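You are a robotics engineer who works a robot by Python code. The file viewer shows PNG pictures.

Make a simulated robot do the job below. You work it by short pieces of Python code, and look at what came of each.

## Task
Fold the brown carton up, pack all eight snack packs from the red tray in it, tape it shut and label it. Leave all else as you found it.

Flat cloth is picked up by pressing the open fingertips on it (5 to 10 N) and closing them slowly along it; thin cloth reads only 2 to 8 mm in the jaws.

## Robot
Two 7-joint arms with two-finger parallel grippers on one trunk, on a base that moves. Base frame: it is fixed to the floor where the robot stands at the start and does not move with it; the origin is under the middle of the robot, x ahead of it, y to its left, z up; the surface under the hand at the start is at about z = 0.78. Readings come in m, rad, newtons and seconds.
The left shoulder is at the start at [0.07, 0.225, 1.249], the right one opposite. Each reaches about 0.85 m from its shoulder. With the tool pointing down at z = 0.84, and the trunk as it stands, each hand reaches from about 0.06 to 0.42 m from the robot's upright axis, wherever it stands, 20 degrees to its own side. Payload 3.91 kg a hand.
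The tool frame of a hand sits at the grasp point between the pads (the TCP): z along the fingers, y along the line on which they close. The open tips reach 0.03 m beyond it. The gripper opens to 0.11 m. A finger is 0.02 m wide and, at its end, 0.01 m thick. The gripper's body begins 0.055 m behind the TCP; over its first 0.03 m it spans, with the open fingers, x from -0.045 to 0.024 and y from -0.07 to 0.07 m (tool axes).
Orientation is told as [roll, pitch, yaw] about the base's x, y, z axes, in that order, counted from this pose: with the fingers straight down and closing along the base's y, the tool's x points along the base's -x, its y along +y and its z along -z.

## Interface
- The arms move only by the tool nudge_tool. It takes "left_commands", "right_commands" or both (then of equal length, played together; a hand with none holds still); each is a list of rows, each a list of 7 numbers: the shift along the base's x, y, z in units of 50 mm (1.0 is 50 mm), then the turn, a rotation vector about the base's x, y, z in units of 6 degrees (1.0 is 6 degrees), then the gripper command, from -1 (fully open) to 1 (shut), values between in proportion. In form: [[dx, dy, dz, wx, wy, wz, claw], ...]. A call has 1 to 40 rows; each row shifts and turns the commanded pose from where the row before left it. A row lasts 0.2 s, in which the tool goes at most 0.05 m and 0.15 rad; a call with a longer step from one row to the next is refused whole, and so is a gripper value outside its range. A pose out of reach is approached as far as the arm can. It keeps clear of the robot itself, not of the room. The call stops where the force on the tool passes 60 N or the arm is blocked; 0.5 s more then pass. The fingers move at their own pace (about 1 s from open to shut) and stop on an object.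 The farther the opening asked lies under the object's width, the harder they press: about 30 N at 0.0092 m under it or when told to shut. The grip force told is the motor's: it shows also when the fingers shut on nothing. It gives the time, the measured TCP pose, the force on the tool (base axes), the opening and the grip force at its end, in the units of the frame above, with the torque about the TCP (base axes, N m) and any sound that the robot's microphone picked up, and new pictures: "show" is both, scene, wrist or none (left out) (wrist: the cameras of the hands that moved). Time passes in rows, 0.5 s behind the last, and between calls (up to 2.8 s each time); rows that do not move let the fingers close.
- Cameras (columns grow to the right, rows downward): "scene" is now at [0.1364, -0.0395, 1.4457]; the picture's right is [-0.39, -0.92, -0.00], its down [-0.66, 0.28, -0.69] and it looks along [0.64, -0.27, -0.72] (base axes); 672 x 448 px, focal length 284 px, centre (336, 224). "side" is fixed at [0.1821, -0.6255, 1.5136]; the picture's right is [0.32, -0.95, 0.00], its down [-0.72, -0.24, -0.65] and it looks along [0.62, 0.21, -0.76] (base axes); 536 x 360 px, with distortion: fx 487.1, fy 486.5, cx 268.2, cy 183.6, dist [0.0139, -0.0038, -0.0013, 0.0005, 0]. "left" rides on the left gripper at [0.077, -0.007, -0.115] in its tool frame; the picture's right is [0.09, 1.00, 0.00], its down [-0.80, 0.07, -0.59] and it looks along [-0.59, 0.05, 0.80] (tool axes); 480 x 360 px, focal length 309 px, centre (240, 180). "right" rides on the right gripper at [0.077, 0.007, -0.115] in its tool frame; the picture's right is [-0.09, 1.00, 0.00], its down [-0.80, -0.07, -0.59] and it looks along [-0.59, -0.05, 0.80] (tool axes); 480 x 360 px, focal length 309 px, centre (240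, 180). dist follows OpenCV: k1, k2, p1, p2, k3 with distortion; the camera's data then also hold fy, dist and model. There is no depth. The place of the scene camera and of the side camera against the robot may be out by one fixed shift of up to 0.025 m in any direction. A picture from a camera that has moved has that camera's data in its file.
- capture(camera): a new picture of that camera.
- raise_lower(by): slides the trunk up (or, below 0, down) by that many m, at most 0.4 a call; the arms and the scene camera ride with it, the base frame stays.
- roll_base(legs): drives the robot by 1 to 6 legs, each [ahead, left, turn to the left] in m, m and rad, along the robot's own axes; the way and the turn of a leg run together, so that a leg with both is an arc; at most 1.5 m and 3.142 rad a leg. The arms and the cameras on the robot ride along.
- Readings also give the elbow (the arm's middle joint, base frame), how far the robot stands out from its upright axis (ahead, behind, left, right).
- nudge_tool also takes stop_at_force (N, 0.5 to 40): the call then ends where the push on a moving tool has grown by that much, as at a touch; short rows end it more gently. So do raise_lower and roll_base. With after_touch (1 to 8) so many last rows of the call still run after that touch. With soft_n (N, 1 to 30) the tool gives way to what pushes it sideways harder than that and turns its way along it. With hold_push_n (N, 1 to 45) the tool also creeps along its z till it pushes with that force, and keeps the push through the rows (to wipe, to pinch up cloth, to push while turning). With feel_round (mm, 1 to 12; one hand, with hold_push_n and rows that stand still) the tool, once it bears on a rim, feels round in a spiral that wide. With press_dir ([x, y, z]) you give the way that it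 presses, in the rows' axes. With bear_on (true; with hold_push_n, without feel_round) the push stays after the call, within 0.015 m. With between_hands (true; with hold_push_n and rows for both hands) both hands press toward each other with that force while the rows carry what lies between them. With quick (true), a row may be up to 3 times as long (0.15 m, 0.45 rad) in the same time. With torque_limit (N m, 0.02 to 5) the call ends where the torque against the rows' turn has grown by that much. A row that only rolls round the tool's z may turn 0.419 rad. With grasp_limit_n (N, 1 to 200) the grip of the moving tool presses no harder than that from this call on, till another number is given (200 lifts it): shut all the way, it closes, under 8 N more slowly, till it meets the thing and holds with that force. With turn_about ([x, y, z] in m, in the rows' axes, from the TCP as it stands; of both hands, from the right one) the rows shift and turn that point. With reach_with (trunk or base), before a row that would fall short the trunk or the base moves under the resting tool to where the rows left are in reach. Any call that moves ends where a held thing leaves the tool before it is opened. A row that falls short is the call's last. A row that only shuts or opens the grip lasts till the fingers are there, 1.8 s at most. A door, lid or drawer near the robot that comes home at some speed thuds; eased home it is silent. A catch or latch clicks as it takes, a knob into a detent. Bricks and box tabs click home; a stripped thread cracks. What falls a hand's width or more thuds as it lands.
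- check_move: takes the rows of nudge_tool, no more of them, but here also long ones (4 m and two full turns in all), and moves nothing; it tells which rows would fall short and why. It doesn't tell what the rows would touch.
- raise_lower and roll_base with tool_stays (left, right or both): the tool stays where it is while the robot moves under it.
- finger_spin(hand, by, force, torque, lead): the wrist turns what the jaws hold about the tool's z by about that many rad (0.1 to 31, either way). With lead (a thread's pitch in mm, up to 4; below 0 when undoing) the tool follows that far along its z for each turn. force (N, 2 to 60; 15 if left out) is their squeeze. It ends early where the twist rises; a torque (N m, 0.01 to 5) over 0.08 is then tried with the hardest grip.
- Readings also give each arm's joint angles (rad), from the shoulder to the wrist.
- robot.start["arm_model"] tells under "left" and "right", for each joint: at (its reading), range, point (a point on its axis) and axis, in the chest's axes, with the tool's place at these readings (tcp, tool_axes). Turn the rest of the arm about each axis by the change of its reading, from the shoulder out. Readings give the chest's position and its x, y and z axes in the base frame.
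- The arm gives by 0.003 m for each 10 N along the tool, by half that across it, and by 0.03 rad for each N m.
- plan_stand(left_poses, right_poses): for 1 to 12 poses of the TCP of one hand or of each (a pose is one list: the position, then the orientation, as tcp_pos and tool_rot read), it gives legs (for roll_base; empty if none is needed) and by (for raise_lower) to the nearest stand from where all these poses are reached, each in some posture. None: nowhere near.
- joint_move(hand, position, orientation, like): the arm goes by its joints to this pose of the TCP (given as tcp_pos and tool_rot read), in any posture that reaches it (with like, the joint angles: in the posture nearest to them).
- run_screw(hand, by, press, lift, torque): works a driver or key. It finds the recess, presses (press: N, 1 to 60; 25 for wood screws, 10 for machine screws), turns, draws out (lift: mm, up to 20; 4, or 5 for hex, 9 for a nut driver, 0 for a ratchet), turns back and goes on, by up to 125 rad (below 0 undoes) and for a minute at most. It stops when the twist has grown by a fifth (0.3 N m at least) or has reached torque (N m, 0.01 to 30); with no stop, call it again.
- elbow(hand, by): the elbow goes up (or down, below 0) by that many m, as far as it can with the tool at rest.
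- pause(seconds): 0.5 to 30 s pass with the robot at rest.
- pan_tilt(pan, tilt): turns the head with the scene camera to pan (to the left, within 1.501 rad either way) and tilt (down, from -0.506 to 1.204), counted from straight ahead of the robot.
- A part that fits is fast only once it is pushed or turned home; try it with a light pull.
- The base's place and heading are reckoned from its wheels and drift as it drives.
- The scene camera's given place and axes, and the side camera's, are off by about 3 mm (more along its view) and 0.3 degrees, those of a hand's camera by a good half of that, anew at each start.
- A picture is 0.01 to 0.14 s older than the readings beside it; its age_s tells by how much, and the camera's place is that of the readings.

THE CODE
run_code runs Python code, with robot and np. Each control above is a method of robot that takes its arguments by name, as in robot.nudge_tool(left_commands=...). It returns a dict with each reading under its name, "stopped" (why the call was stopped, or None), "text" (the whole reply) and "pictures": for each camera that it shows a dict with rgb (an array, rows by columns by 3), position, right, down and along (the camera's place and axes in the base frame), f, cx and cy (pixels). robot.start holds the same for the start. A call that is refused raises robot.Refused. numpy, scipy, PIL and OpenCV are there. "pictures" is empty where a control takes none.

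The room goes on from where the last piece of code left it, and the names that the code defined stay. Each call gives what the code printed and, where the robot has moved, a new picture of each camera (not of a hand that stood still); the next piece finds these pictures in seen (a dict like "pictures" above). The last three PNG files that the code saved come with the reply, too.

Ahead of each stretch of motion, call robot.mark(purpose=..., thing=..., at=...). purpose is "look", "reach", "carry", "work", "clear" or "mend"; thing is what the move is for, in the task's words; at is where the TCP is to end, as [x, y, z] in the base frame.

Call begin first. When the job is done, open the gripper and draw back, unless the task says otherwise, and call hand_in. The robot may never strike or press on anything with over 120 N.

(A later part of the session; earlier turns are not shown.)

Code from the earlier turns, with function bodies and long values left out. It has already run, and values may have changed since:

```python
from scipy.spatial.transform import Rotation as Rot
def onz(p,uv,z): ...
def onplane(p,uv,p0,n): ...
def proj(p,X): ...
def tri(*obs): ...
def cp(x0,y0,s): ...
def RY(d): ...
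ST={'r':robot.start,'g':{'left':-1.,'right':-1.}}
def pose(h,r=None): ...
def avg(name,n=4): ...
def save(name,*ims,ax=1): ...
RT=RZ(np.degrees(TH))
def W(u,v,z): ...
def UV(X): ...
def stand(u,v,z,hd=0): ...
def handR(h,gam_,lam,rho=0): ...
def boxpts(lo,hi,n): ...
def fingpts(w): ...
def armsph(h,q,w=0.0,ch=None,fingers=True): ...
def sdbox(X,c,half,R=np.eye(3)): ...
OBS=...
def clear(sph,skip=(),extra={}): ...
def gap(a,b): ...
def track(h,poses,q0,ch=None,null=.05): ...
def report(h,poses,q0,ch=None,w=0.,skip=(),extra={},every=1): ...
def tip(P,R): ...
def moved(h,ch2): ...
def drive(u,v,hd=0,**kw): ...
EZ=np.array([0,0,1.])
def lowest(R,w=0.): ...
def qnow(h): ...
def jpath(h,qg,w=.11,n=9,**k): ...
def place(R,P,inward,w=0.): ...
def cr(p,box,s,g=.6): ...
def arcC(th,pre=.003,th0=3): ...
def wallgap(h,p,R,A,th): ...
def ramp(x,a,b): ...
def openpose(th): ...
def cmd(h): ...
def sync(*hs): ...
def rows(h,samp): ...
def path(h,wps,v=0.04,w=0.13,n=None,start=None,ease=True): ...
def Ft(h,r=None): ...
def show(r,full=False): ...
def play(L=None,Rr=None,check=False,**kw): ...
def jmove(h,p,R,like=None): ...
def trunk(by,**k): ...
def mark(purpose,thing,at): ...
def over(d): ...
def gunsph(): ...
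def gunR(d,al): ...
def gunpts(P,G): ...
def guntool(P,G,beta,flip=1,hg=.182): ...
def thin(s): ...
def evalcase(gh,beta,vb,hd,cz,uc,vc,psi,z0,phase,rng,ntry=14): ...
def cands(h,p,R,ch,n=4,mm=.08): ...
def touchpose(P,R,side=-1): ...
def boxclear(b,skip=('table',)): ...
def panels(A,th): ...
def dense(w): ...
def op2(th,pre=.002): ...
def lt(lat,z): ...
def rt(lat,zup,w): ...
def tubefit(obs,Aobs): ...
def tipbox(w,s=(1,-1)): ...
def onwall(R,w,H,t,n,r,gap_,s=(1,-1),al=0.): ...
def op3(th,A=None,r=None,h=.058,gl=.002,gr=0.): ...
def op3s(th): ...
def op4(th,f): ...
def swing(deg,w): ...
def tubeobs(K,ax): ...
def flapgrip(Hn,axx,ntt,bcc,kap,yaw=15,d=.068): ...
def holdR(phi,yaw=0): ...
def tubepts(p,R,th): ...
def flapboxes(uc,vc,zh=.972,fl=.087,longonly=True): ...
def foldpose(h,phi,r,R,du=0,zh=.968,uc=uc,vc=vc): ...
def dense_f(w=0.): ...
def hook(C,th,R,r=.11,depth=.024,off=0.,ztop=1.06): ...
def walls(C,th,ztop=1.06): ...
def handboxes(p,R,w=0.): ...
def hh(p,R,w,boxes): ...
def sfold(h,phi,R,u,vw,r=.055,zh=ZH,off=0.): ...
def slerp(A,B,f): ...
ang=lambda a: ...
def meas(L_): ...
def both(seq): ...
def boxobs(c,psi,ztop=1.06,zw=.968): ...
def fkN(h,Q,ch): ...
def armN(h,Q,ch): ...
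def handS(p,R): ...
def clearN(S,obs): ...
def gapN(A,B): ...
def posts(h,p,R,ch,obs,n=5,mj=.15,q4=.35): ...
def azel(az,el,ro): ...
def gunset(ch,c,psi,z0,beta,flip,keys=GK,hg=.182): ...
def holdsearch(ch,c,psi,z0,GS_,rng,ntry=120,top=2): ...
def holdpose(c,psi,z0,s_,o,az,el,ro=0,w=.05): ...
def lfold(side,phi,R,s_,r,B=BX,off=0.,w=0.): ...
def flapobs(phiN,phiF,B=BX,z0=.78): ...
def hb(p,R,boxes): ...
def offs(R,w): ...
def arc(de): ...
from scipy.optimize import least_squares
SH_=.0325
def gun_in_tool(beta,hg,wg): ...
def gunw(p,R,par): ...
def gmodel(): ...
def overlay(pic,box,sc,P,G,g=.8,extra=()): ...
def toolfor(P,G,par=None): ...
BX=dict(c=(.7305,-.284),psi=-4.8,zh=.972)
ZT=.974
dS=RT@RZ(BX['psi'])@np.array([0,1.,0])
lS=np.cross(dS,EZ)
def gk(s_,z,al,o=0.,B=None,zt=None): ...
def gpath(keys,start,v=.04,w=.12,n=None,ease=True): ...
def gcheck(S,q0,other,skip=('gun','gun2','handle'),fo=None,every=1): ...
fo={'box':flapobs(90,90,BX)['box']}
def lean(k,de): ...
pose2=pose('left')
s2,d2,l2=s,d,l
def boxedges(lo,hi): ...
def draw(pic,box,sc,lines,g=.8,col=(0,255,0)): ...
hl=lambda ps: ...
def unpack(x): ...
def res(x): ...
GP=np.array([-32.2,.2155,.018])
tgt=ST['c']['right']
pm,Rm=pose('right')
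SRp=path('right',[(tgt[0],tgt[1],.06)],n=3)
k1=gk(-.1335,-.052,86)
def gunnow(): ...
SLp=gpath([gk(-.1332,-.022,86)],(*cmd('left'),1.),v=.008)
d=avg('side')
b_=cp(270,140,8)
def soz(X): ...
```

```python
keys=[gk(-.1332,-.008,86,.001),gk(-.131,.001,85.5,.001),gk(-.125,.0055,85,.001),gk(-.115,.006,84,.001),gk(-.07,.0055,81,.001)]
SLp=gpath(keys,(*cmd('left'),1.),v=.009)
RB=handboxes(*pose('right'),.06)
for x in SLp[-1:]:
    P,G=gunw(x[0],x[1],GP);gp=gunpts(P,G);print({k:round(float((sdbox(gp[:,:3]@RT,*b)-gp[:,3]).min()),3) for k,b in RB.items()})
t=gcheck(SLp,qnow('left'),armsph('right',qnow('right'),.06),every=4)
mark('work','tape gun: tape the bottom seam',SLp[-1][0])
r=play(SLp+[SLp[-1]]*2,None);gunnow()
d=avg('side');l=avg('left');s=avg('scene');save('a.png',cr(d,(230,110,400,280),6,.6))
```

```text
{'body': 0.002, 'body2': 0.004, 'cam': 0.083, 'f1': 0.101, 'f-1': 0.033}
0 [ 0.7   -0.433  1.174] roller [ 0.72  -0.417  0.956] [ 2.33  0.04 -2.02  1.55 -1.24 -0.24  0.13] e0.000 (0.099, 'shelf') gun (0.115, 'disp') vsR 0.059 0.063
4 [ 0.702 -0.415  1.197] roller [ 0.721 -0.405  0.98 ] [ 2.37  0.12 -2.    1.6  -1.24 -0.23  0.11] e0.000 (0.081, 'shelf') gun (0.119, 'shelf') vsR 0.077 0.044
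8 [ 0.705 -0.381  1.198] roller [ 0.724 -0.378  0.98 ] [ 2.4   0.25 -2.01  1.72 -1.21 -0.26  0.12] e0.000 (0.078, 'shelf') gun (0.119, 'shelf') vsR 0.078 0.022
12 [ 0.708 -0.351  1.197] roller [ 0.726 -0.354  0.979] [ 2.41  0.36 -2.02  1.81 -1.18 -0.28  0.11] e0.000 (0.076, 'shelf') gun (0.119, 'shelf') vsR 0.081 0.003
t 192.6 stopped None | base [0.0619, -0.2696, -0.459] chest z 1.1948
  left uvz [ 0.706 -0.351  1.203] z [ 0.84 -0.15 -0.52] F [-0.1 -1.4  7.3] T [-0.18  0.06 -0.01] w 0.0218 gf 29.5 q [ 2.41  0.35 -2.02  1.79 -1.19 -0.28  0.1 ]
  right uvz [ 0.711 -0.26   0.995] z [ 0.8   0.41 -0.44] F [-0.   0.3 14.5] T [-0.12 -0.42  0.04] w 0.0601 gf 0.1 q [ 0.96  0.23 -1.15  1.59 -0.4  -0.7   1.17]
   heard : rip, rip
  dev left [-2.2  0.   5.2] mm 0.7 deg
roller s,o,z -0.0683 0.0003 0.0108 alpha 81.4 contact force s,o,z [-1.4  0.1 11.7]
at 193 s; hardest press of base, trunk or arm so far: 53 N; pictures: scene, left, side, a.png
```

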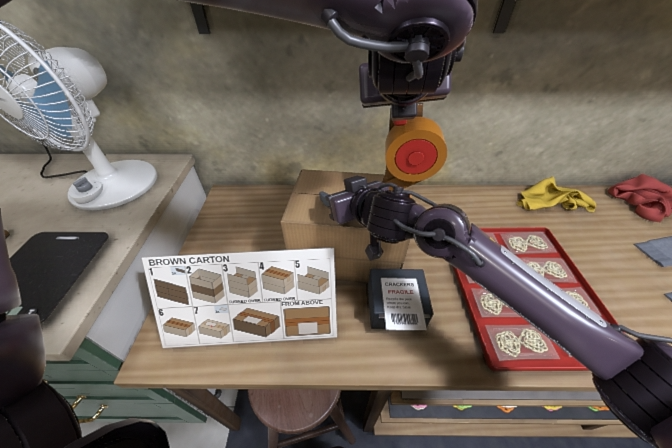

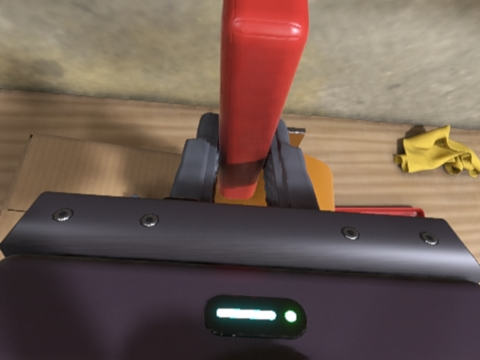

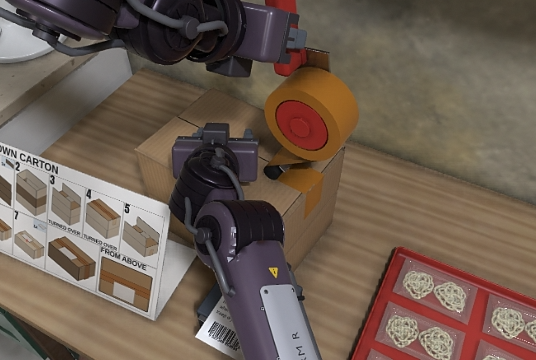

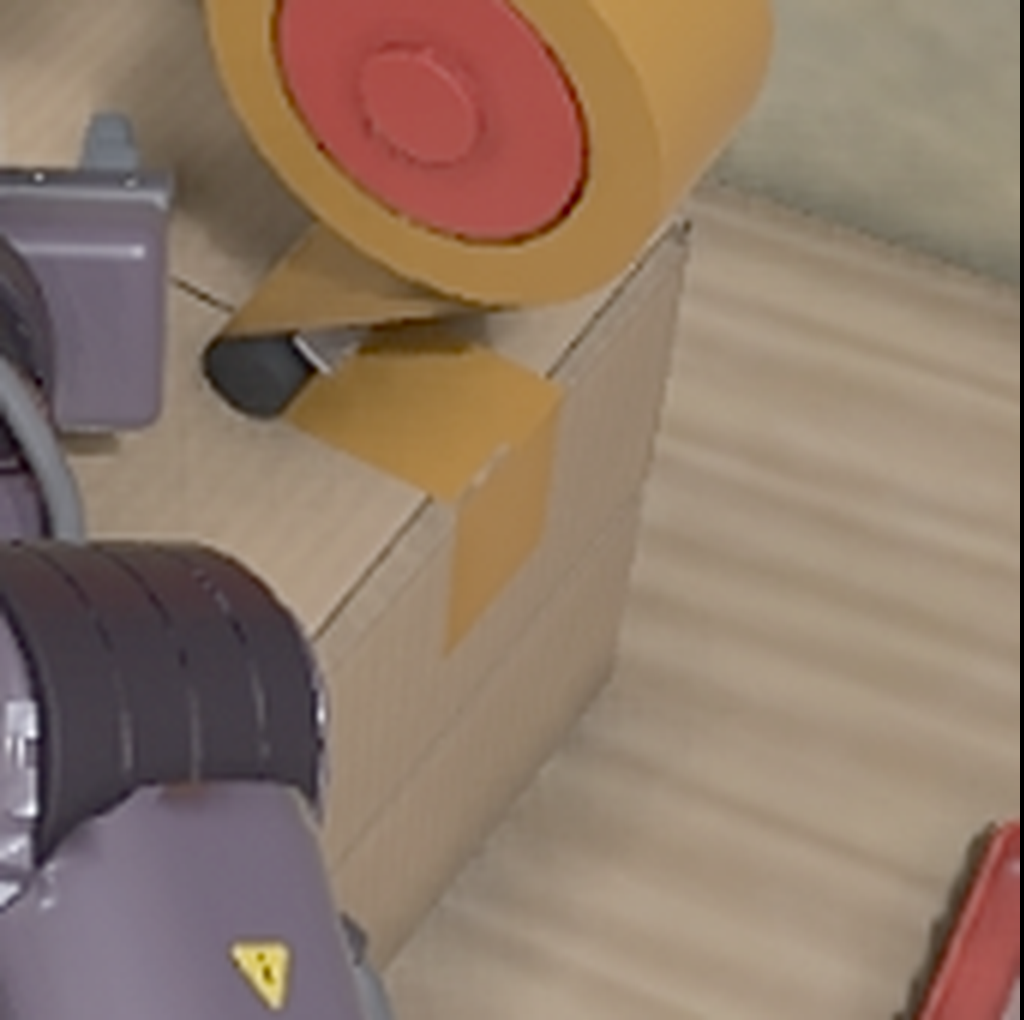

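```python
pr,Rr_=cmd('right')
ph2,Rh2=holdpose(BX['c'],BX['psi'],ZT,.036,-.058,32,27,0,w=0.)
print(UV(ph2),hb(ph2,Rh2,{'box':fo['box'],'card':OBS['card']}))
SRp=path('right',[(pr+.018*EZ,Rh2,.055),(ph2+.008*EZ,Rh2,0.),(ph2-.001*EZ,Rh2,0.),(ph2-.011*EZ,Rh2,0.)],v=.014)
for x in SRp: print(UV(x[0]),round(x[2],2))
mark('work','brown carton: hold it by the near flap',SRp[-1][0])
r=play(None,SRp+[SRp[-1]]*2);gunnow()
d=avg('side');s=avg('scene');save('a.png',cr(d,(130,60,400,280),4,.6))
```

```text
[ 0.656 -0.253  0.997] (0.028, 'box')
[ 0.713 -0.263  0.991] -0.06
[ 0.711 -0.263  1.002] 0.04
[ 0.698 -0.26   1.003] 0.27
[ 0.684 -0.258  1.003] 0.51
[ 0.671 -0.256  1.004] 0.74
[ 0.657 -0.254  1.004] 0.98
[ 0.656 -0.253  0.992] 1.0
[ 0.656 -0.253  0.986] 1.0
t 194.7 stopped None | base [0.0619, -0.2696, -0.459] chest z 1.1951
  left uvz [ 0.706 -0.351  1.203] z [ 0.84 -0.15 -0.52] F [-0.5 -1.2  6.6] T [-0.08 -0.    0.  ] w 0.0218 gf 28.9 q [ 2.41  0.35 -2.02  1.79 -1.19 -0.28  0.1 ]
  right uvz [ 0.654 -0.254  0.996] z [ 0.8   0.41 -0.43] F [ 0.4  0.4 14.8] T [ 0.15 -0.31 -0.01] w 0.0 gf 23.3 q [ 0.91  0.31 -1.2   1.81 -0.36 -0.82  1.19]
  dev right [-2.1 -0.6 10.6] mm 1.5 deg
roller s,o,z -0.0679 0.0007 0.0108 alpha 81.6 contact force s,o,z [-1.3 -0.4 11. ]
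at 195 s; hardest press of base, trunk or arm so far: 53 N; pictures: scene, right, side, a.png
```

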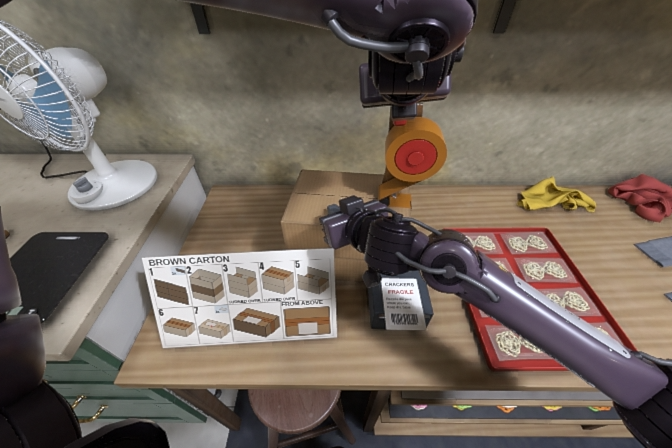

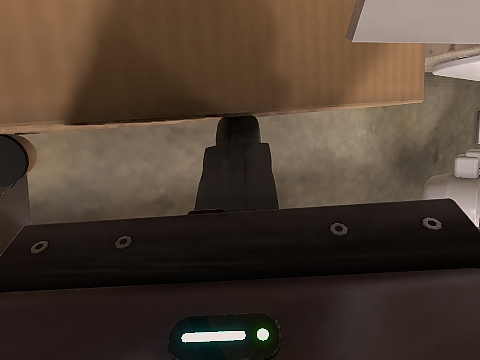

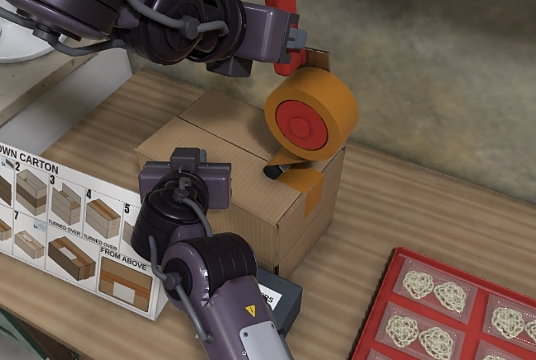

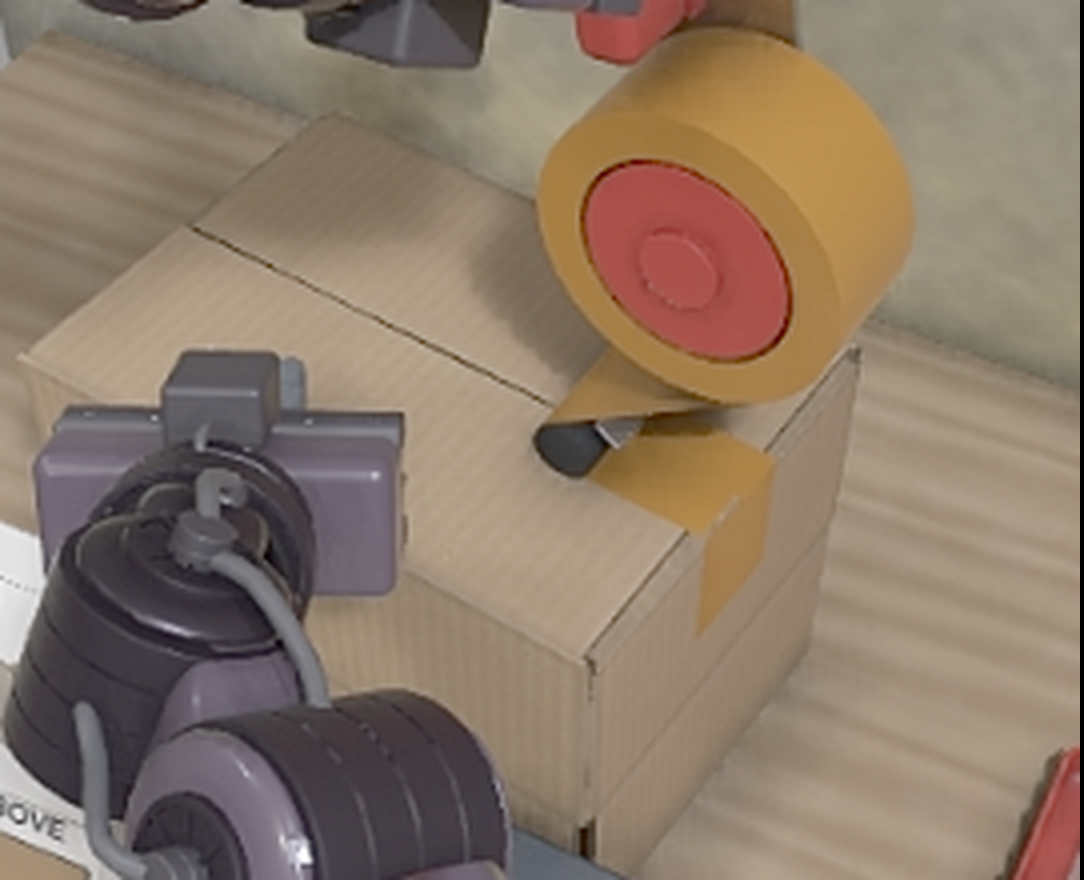

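```python
b_=cp(130,60,4)
for nm,px in(('seam left end',(193,229)),('seam',(548,404)),('tape near',(596,477)),('tape near2',(700,535)),('tape far',(775,455)),('A',(21,357)),('B',(331,113)),('D',(589,659)),('C',(857,348))): print(nm,soz(onz(d,b_(*px),.974)))
keys=[gk(0,.0055,76,.0015),gk(.06,.0055,60,.0015),gk(.115,.0055,45,.0015)]
SLp=gpath(keys,(*cmd('left'),1.),v=.02,w=.1)
t=gcheck(SLp,qnow('left'),armsph('right',qnow('right'),0),every=3)
for x in SLp: print(soz(gunw(x[0],x[1],GP)[0]),end=' ')
```

```text
seam left end [ 0.123 -0.001  0.   ]
seam [-0.05  -0.002  0.   ]
tape near [-0.084 -0.022  0.   ]
tape near2 [-0.129 -0.024  0.   ]
tape far [-0.132  0.023  0.   ]
A [ 0.129 -0.092  0.   ]
B [0.122 0.089 0.   ]
D [-0.126 -0.09   0.   ]
C [-0.131  0.087  0.   ]
0 [ 0.709 -0.341  1.197] roller [ 0.726 -0.346  0.979] [ 2.42  0.39 -2.02  1.83 -1.18 -0.29  0.1 ] e0.000 (0.075, 'shelf') gun (0.119, 'shelf') vsR 0.109 0.042
3 [ 0.714 -0.282  1.197] roller [ 0.731 -0.299  0.979] [ 2.46  0.62 -2.06  1.97 -1.12 -0.33  0.03] e0.000 (0.071, 'shelf') gun (0.116, 'card') vsR 0.121 0.036
6 [ 0.719 -0.223  1.192] roller [ 0.734 -0.265  0.978] [ 2.49  0.9  -2.11  2.08 -1.02 -0.36 -0.09] e0.000 (0.071, 'shelf') gun (0.11, 'card') vsR 0.127 0.024
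9 [ 0.724 -0.164  1.185] roller [ 0.736 -0.235  0.978] [ 2.52  1.21 -2.16  2.15 -0.91 -0.34 -0.27] e0.000 (0.077, 'shelf') gun (0.113, 'card') vsR 0.138 0.023
12 [ 0.729 -0.106  1.172] roller [ 0.739 -0.205  0.978] [ 2.54  1.51 -2.19  2.15 -0.83 -0.27 -0.46] e0.000 (0.092, 'shelf') gun (0.118, 'card') vsR 0.157 0.037
15 [ 0.734 -0.049  1.157] roller [ 0.741 -0.175  0.979] [ 2.54  1.75 -2.18  2.1  -0.78 -0.14 -0.62] e0.000 (0.08, 'fan') gun (0.123, 'card') vsR 0.186 0.058
16 [ 0.735 -0.039  1.155] roller [ 0.742 -0.17   0.979] [ 2.54  1.79 -2.18  2.09 -0.78 -0.12 -0.64] e0.000 (0.068, 'fan') gun (0.124, 'card') vsR 0.191 0.063
[-0.062  0.001  0.005] [-0.047  0.001  0.005] [-0.031  0.001  0.005] [-0.015  0.001  0.005] [0.    0.002 0.005] [0.01  0.002 0.004] [0.019 0.002 0.004] [0.029 0.002 0.003] [0.039 0.002 0.004] [0.049 0.002 0.004] [0.06  0.002 0.005] [0.069 0.002 0.004] [0.079 0.002 0.004] [0.089 0.002 0.004] [0.099 0.002 0.004] [0.11  0.002 0.005] [0.115 0.002 0.005]
at 195 s; hardest press of base, trunk or arm so far: 53 N; pictures: none, as the robot has not moved
```

```python
def gseq(K,ds=.016,da=4.5,B=None,zt=None):
    """K: rows (s,z,alpha,o) with the first being the present command"""
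    out=[]
    for a,b in zip(K,K[1:]):
        a,b=np.array(a,float),np.array(b,float);n=int(np.ceil(max(np.hypot(*(b-a)[:2])/ds,abs(b[2]-a[2])/da,1)-1e-6))
        for i in range(1,n+1): x=a+(b-a)*i/n;out.append((*toolfor(*gk(*x,B=B,zt=zt)),1.))
    return out
K=[(-.07,.0055,81,.001),(-.062,.0055,81,.001),(0,.0055,76,.0015),(.06,.0055,60,.0015),(.112,.0055,45,.0015),(.118,.0055,44,.0015)]
SLp=gseq(K)
K2=[K[-1],(.128,.0045,43,.0015),(.1345,-.002,42,.0015),(.1355,-.012,42,.0015),(.1355,-.053,42,.0015),(.137,-.053,62,.0015)]
t=gcheck(SLp+gseq(K2,ds=.009),qnow('left'),armsph('right',qnow('right'),0),every=4)
mark('work','tape gun: tape the bottom seam',SLp[-1][0])
r=play(SLp+[SLp[-1]]*2,None);gunnow()
d=avg('side');s=avg('scene');save('a.png',cr(d,(100,20,400,280),3.5,.6),cr(s,(230,100,430,280),4,.7))
```

```text
0 [ 0.709 -0.343  1.197] roller [ 0.726 -0.346  0.979] [ 2.42  0.38 -2.02  1.82 -1.18 -0.29  0.1 ] e0.000 (0.076, 'shelf') gun (0.119, 'shelf') vsR 0.109 0.042
4 [ 0.716 -0.262  1.196] roller [ 0.732 -0.284  0.979] [ 2.47  0.7  -2.08  2.01 -1.1  -0.34 -0.01] e0.000 (0.07, 'shelf') gun (0.112, 'card') vsR 0.126 0.035
8 [ 0.726 -0.144  1.182] roller [ 0.737 -0.224  0.98 ] [ 2.53  1.32 -2.17  2.15 -0.88 -0.32 -0.33] e0.000 (0.08, 'shelf') gun (0.115, 'card') vsR 0.145 0.027
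12 [ 0.734 -0.042  1.155] roller [ 0.741 -0.173  0.979] [ 2.54  1.78 -2.19  2.09 -0.77 -0.12 -0.63] e0.000 (0.071, 'fan') gun (0.123, 'card') vsR 0.189 0.060
16 [ 0.736 -0.015  1.145] roller [ 0.743 -0.153  0.975] [ 2.53  1.86 -2.18  2.05 -0.77 -0.06 -0.7 ] e0.000 (0.04, 'fan') gun (0.126, 'card') vsR 0.204 0.076
20 [ 0.737 -0.01   1.122] roller [ 0.743 -0.149  0.954] [ 2.51  1.9  -2.22  2.05 -0.71 -0.05 -0.75] e0.000 (0.033, 'fan') gun (0.125, 'fan') vsR 0.195 0.080
24 [ 0.737 -0.01   1.089] roller [ 0.743 -0.149  0.921] [ 2.47  1.94 -2.29  2.05 -0.63 -0.06 -0.82] e0.000 (0.033, 'fan') gun (0.125, 'fan') vsR 0.178 0.072
28 [ 0.733 -0.06   1.121] roller [ 0.743 -0.148  0.921] [ 2.5   1.69 -2.25  2.14 -0.77 -0.28 -0.73] e0.000 (0.115, 'fan') gun (0.125, 'card') vsR 0.140 0.055
29 [ 0.732 -0.074  1.127] roller [ 0.743 -0.148  0.921] [ 2.5   1.61 -2.25  2.16 -0.8  -0.33 -0.69] e0.000 (0.125, 'shelf') gun (0.124, 'card') vsR 0.131 0.051
t 198.0 stopped None | base [0.0618, -0.2696, -0.459] chest z 1.1936
  left uvz [ 0.732 -0.034  1.159] z [ 0.81 -0.45 -0.36] F [ 0.2 -0.4  2.4] T [-0.77  0.07 -0.03] w 0.0218 gf 29.6 q [ 2.45  1.8  -2.11  2.08 -0.75 -0.09 -0.63]
  right uvz [ 0.654 -0.253  0.996] z [ 0.8   0.41 -0.43] F [ 0.5  0.3 14.9] T [ 0.19 -0.32  0.02] w 0.0 gf 23.4 q [ 0.91  0.31 -1.2   1.81 -0.36 -0.82  1.19]
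   heard : rip, rip
  dev left [-3.5 -1.4  6.6] mm 0.7 deg
roller s,o,z 0.1143 -0.0009 0.0138 alpha 43.3 contact force s,o,z [-0.4  0.2  6.8]
at 198 s; hardest press of base, trunk or arm so far: 53 N; pictures: scene, left, side, a.png
```

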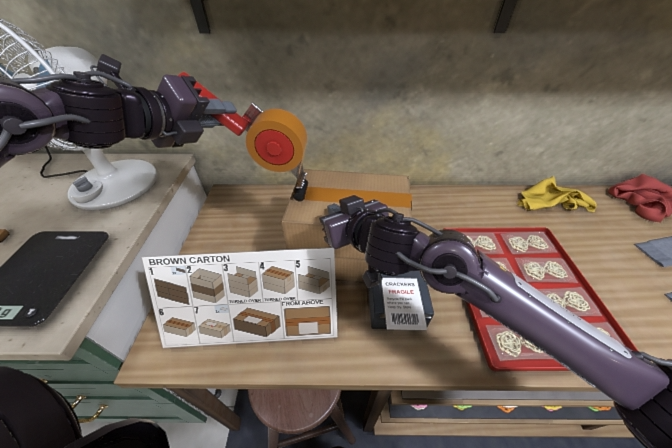

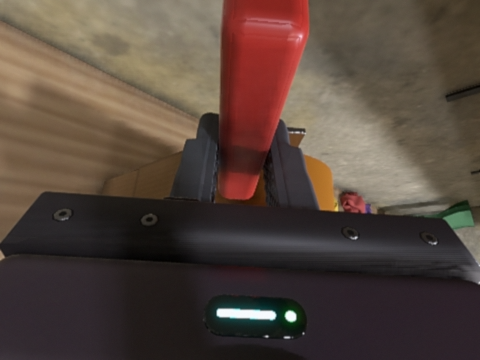

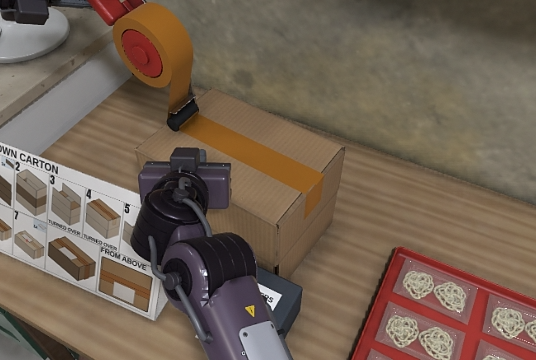

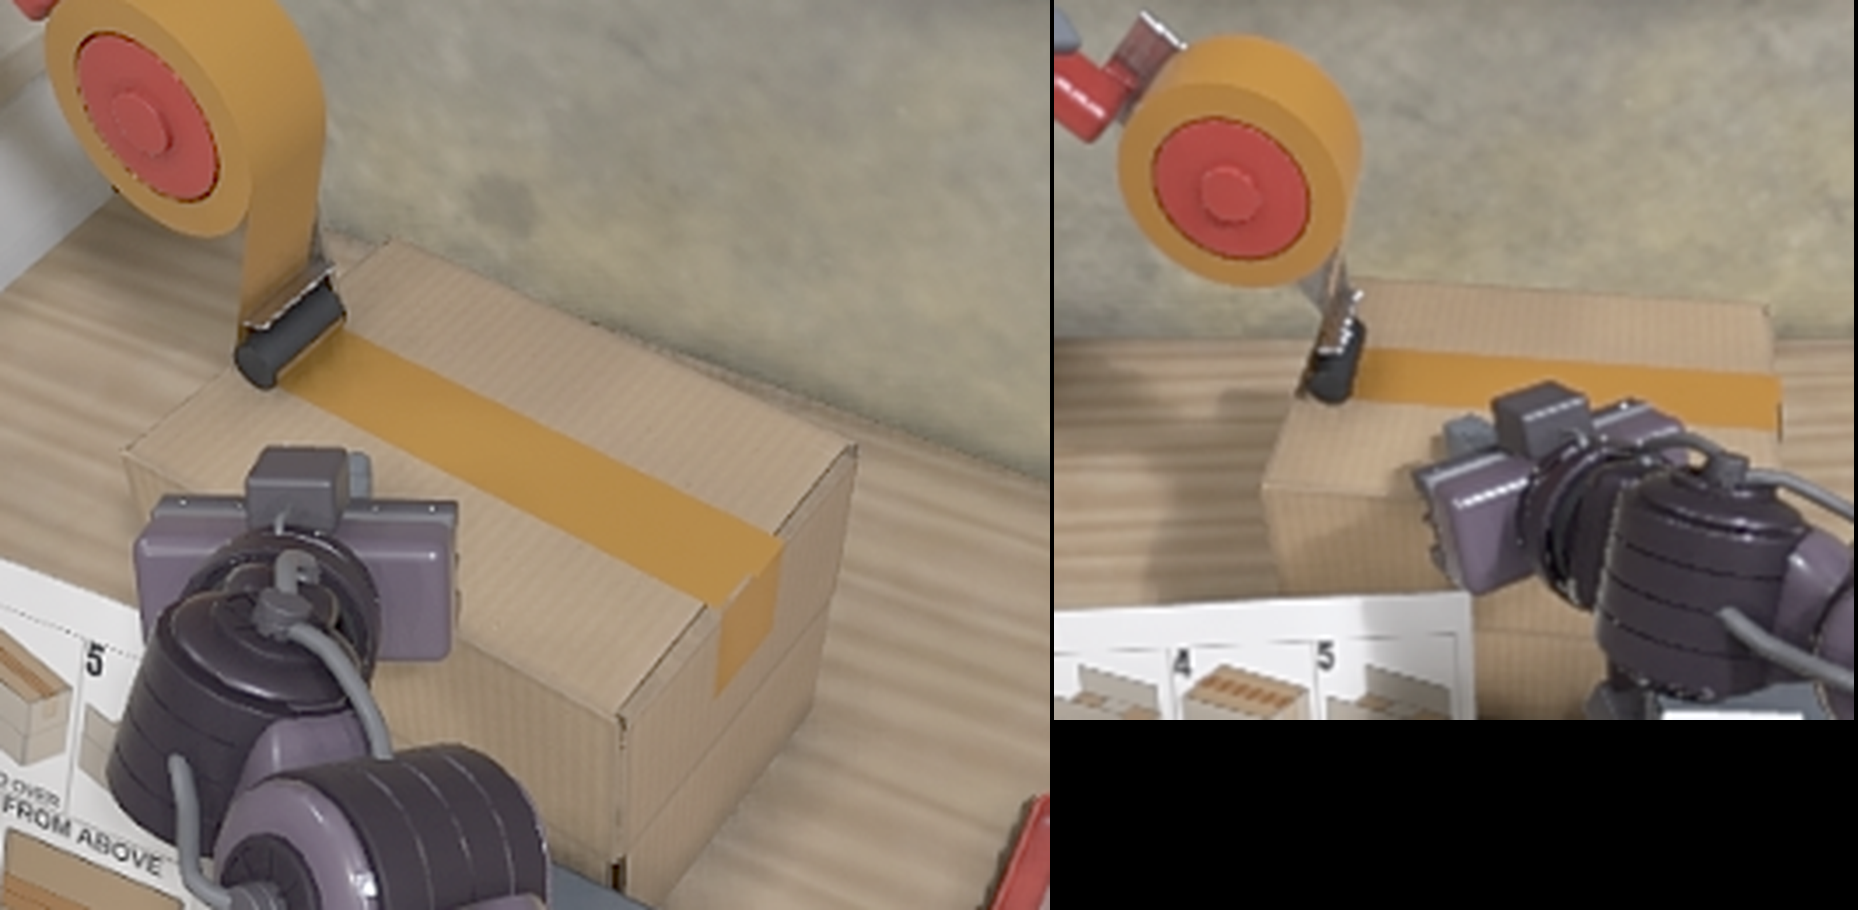

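```python
b_=cp(100,20,3.5);a_=cp(230,100,4)
print(soz(onz(d,b_(256,367),ZT+.012)),soz(onz(s,a_(1330-1054,385),ZT+.012)))
K2=[K[-1],(.128,.0045,43,.002),(.1355,-.001,42,.002),(.137,-.011,41,.002),(.137,-.030,41,.002)]
SLp=gseq(K2,ds=.008)
mark('work','tape gun: roll the tape down the other end wall',SLp[-1][0])
r=play(SLp+[SLp[-1]]*2,None);gunnow()
d=avg('side');s=avg('scene');save('a.png',cr(d,(90,20,260,200),5,.6),cr(s,(220,110,350,240),6.5,.7))
```

```text
[ 0.107 -0.028  0.012] [ 0.108 -0.029  0.012]
t 200.4 stopped None | base [0.0618, -0.2696, -0.459] chest z 1.1955
  left uvz [ 0.734 -0.005  1.117] z [ 0.82 -0.48 -0.32] F [0.8 0.9 7.6] T [-1.5  -0.1   0.12] w 0.0267 gf 30.5 q [ 2.42  1.91 -2.19  2.04 -0.62 -0.02 -0.74]
  right uvz [ 0.655 -0.253  0.995] z [ 0.8   0.41 -0.43] F [-0.7 -0.1 14.1] T [ 0.14 -0.31  0.  ] w 0.0 gf 23.8 q [ 0.91  0.31 -1.2   1.81 -0.36 -0.82  1.19]
   heard : rip, rip
  dev left [-4.   0.6  7.3] mm 2.3 deg
roller s,o,z 0.1314 0.0011 -0.0172 alpha 38.9 contact force s,o,z [ 1.   0.7 12. ]
at 200 s; hardest press of base, trunk or arm so far: 53 N; pictures: scene, left, side, a.png
```

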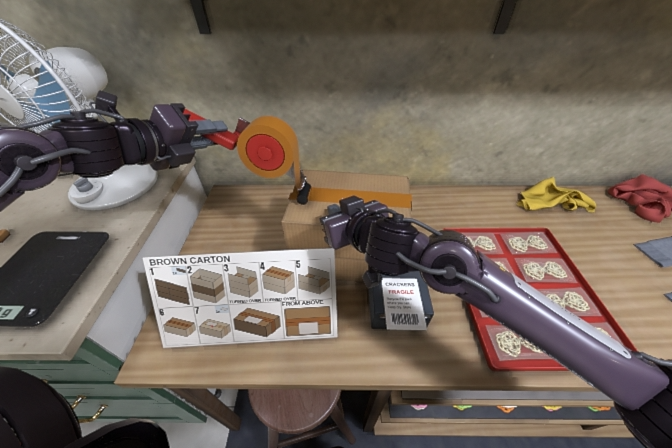

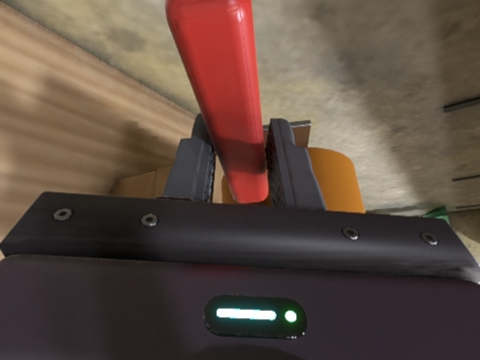

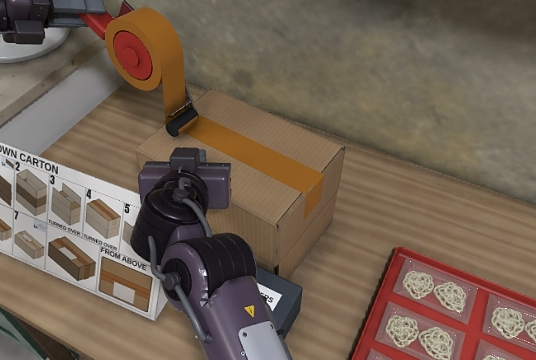

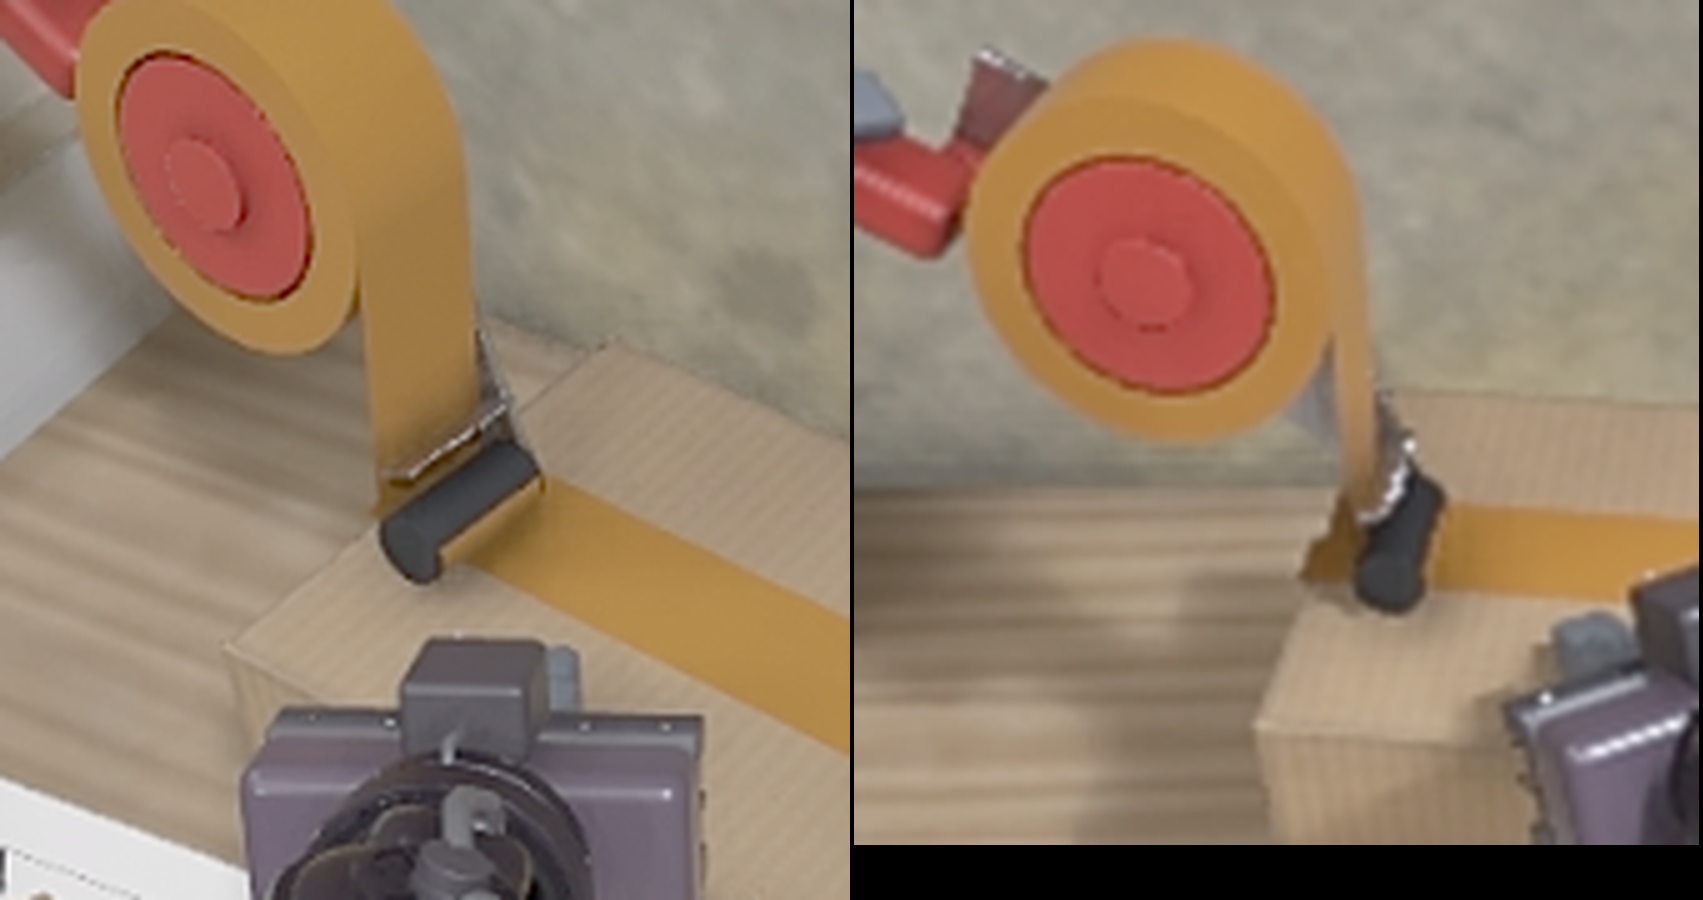

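```python
K3=[K2[-1],(.136,-.012,41.5,.002),(.133,.0,42,.002),(.130,.0065,43,.002)]
SLp=gseq(K3,ds=.008)
mark('mend','tape gun: reseat it in the grip',SLp[-1][0])
r=play(SLp+[SLp[-1]]*2,None);gunnow()
d=avg('side');s=avg('scene');l=avg('left');save('a.png',cr(d,(90,20,260,200),5,.6),cr(s,(220,110,350,240),6.5,.7));save('b.png',cr(l,(180,0,380,230),3,.7),cr(l2,(180,0,380,230),3,.7))
```

```text
t 202.8 stopped None | base [0.0619, -0.2696, -0.459] chest z 1.1941
  left uvz [ 0.735 -0.018  1.152] z [ 0.81 -0.46 -0.37] F [-0.3 -0.   0.4] T [-0.42  0.02 -0.08] w 0.0224 gf 29.3 q [ 2.43  1.81 -2.09  2.05 -0.74 -0.05 -0.67]
  right uvz [ 0.655 -0.253  0.995] z [ 0.8   0.41 -0.43] F [ 0.4 -0.1 15.1] T [ 0.16 -0.34 -0.01] w 0.0 gf 23.6 q [ 0.91  0.31 -1.2   1.81 -0.35 -0.82  1.19]
   heard : rip
  dev left [-1.6 -0.3  1. ] mm 0.2 deg
roller s,o,z 0.1293 -0.0000 0.0076 alpha 42.9 contact force s,o,z [-0.1 -0.3  4.8]
at 203 s; hardest press of base, trunk or arm so far: 53 N; pictures: scene, left, side, a.png, b.png
```

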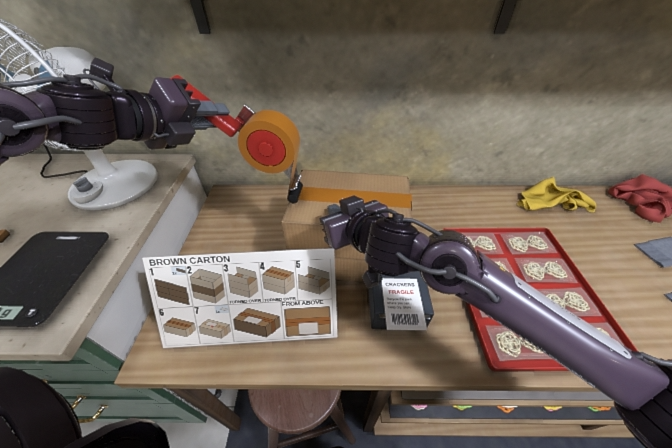

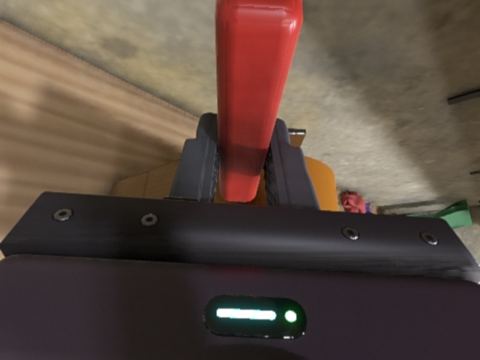

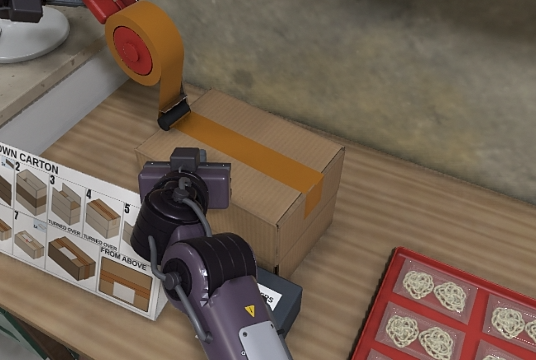

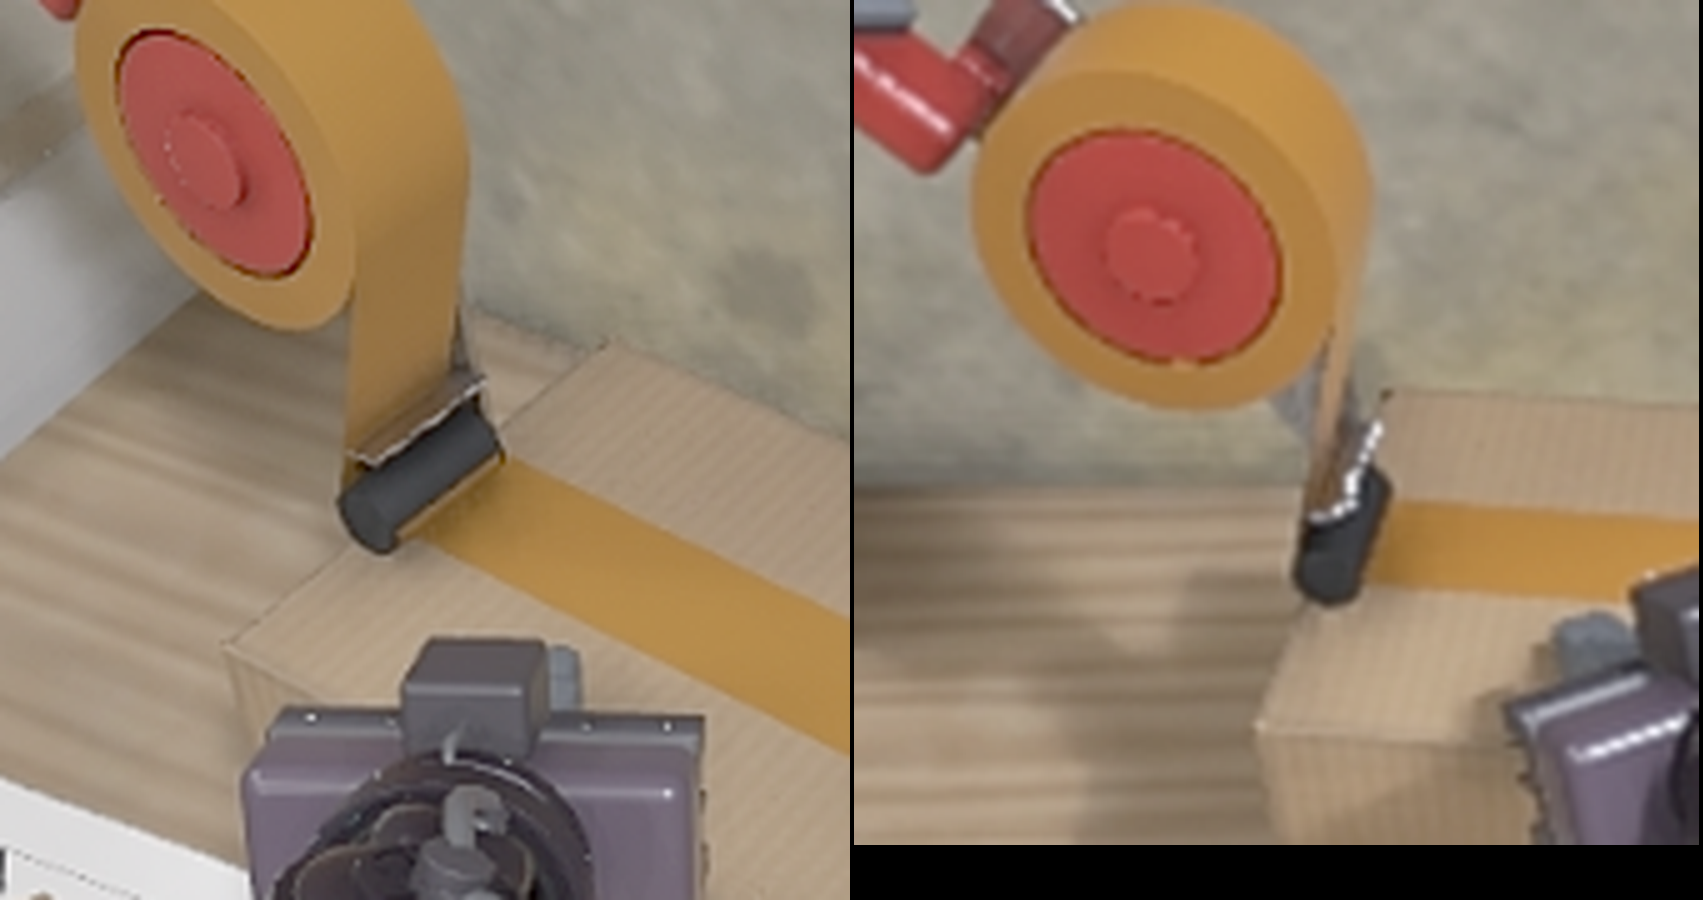

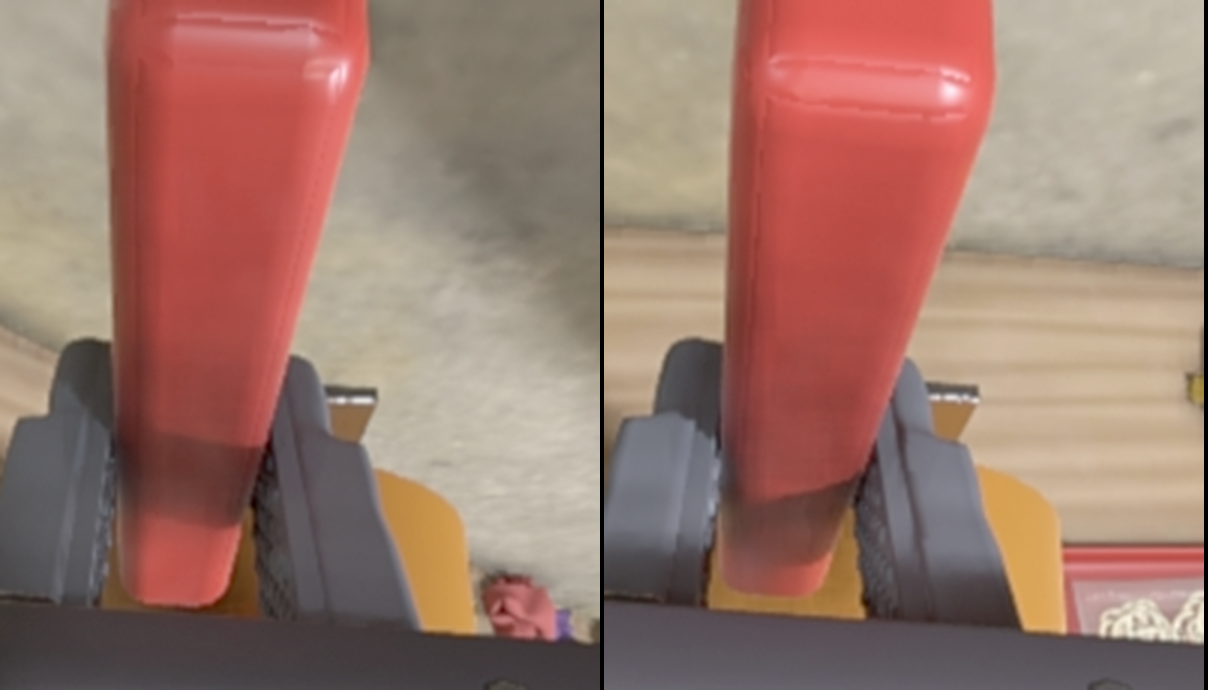

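```python
b_=cp(90,20,5);a_=cp(220,110,6.5)
pose3=pose('left')
Xr,e=tri((d,b_(367,518)),(s,a_(1327-854,573)));Xk,e2=tri((d,b_(205,160)),(s,a_(1152-854,255)))
print('roller end',soz(Xr),e,'knob',soz(Xk),e2)
P,G=gunw(*pose3,GP);print('model',soz(P+G@[0,0,.023]),soz(P+G@[.105,.059,.029]))
# calibrate the wrist-camera features on the earlier picture, where the seat was known
c_=cp(180,0,3)
Gt,o=gun_in_tool(*GP)
def totool(pic,ps): 
    q=dict(pic);q['position']=ps[1].T@(pic['position']-ps[0])
    for k in('right','down','along'): q[k]=ps[1].T@pic[k]
    return q
lt2=totool(l2,pose2);lt3=totool(l,pose3)
feat=[]
for px2,px3,w_ in(((868-604,88),(245,40),.015),((775-604,592),(170,601),.015),((978-604,387),(376,389),-.027)):
    X=onplane(lt2,c_(*px2),o+Gt[:,2]*w_,Gt[:,2]);feat.append((Gt.T@(X-o),c_(*px3)));print(feat[-1][0])
def seat(x):
    Gt,o=gun_in_tool(*x[:3]);piv=o+Gt@[x[1],SH_,0];M=Rot.from_rotvec(np.radians(x[3])*Gt[:,2]).as_matrix();return M@Gt,piv+M@(o-piv)
def res(x):
    Gt,o=seat(x);r_=[]
    for X,uv in feat: Y=o+Gt@X;r_+=list((proj(lt3,Y)-uv)*np.linalg.norm(Y-lt3['position'])/309/.0006)
    P=pose3[0]+pose3[1]@o+RT@x[4:7];G=pose3[1]@Gt
    for c,uv,X in((d,b_(367,518),[0,0,.023]),(s,a_(1327-854,573),[0,0,.023]),(d,b_(205,160),[.105,.059,.029]),(s,a_(1152-854,255),[.105,.059,.029])):
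        Y=P+G@np.array(X);r_+=list((proj(c,Y)-uv)*np.linalg.norm(Y-c['position'])/c['f']/.0015)
    return np.r_[r_,(x[4:7]-[0,-.005,-.001])/.003]
f=least_squares(res,np.r_[GP,0,0,0,0],x_scale=[3,.003,.003,2,.003,.003,.003]);print(f.x,f.fun.round(1))
Gt,o=seat(f.x);P=pose3[0]+pose3[1]@o;G=pose3[1]@Gt;print('roller (reading frame)',soz(P),'axis',np.round([G[:,2]@dS,G[:,2]@lS,G[2,2]],3),'alpha',np.degrees(np.arctan2(G[2,0],G[:,0]@dS)))
```

```text
roller end [ 0.121 -0.035  0.012] [0.0005, 0.0005] knob [ 0.16  -0.031  0.124] [0.0009, 0.0009]
model [ 0.129 -0.023  0.008] [ 0.166 -0.029  0.122]
[0.289 0.035 0.015]
[0.165 0.036 0.015]
[ 0.18   0.074 -0.027]
[-28.907   0.218   0.019   0.773   0.001  -0.004   0.001] [ 2.1 -0.   3.  -1.5  0.5  1.7  1.   0.5  0.  -0.1 -0.5  0.8 -0.6 -0.5  0.4  0.2  0.8]
roller (reading frame) [ 0.125 -0.011  0.008] axis [ 0.041 -0.998  0.042] alpha 42.12811541280333
at 203 s; hardest press of base, trunk or arm so far: 53 N; pictures: none, as the robot has not moved
```

```python
GP=np.array([-28.9,.218,.019])
P,G=gunw(*cmd('left'),GP);c0=soz(P);print(c0)
K4=[(c0[0],c0[2]+.007,43,c0[1]),(c0[0]+.004,c0[2]+.007,43,.001),(.139,.010,42.5,.001),(.147,.004,42,.001),(.147,-.003,42,.001),(.141,-.010,41,.001),(.137,-.017,41,.001),(.137,-.028,41,.001)]
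SLp=[(cmd('left')[0]+.007*EZ,cmd('left')[1],1.)]+gseq(K4,ds=.009)
mark('work','tape gun: roll the tape down the other end wall',SLp[-1][0])
r=play(SLp+[SLp[-1]]*2,None);gunnow()
d=avg('side');s=avg('scene');l=avg('left');save('a.png',cr(d,(90,20,260,200),5,.6),cr(s,(220,110,350,240),6.5,.7))
```

```text
[ 0.128 -0.01   0.004]
t 205.4 stopped None | base [0.0619, -0.2695, -0.459] chest z 1.1952
  left uvz [ 0.736 -0.     1.114] z [ 0.84 -0.42 -0.33] F [ 0.4  4.7 -4. ] T [ 1.1  -0.08  0.05] w 0.0222 gf 30.6 q [ 2.4   1.92 -2.18  2.07 -0.61 -0.1  -0.8 ]
  right uvz [ 0.655 -0.252  0.995] z [ 0.8   0.41 -0.43] F [-0.2 -0.1 15.4] T [ 0.19 -0.28  0.01] w 0.0 gf 22.9 q [ 0.91  0.32 -1.2   1.81 -0.35 -0.82  1.19]
   heard : rip
  dev left [-0.3  3.   0.9] mm 2.2 deg
roller s,o,z 0.1465 0.0004 -0.0325 alpha 43.2 contact force s,o,z [ 4.7 -0.   0.5]
at 205 s; hardest press of base, trunk or arm so far: 53 N; pictures: scene, left, side, a.png
```

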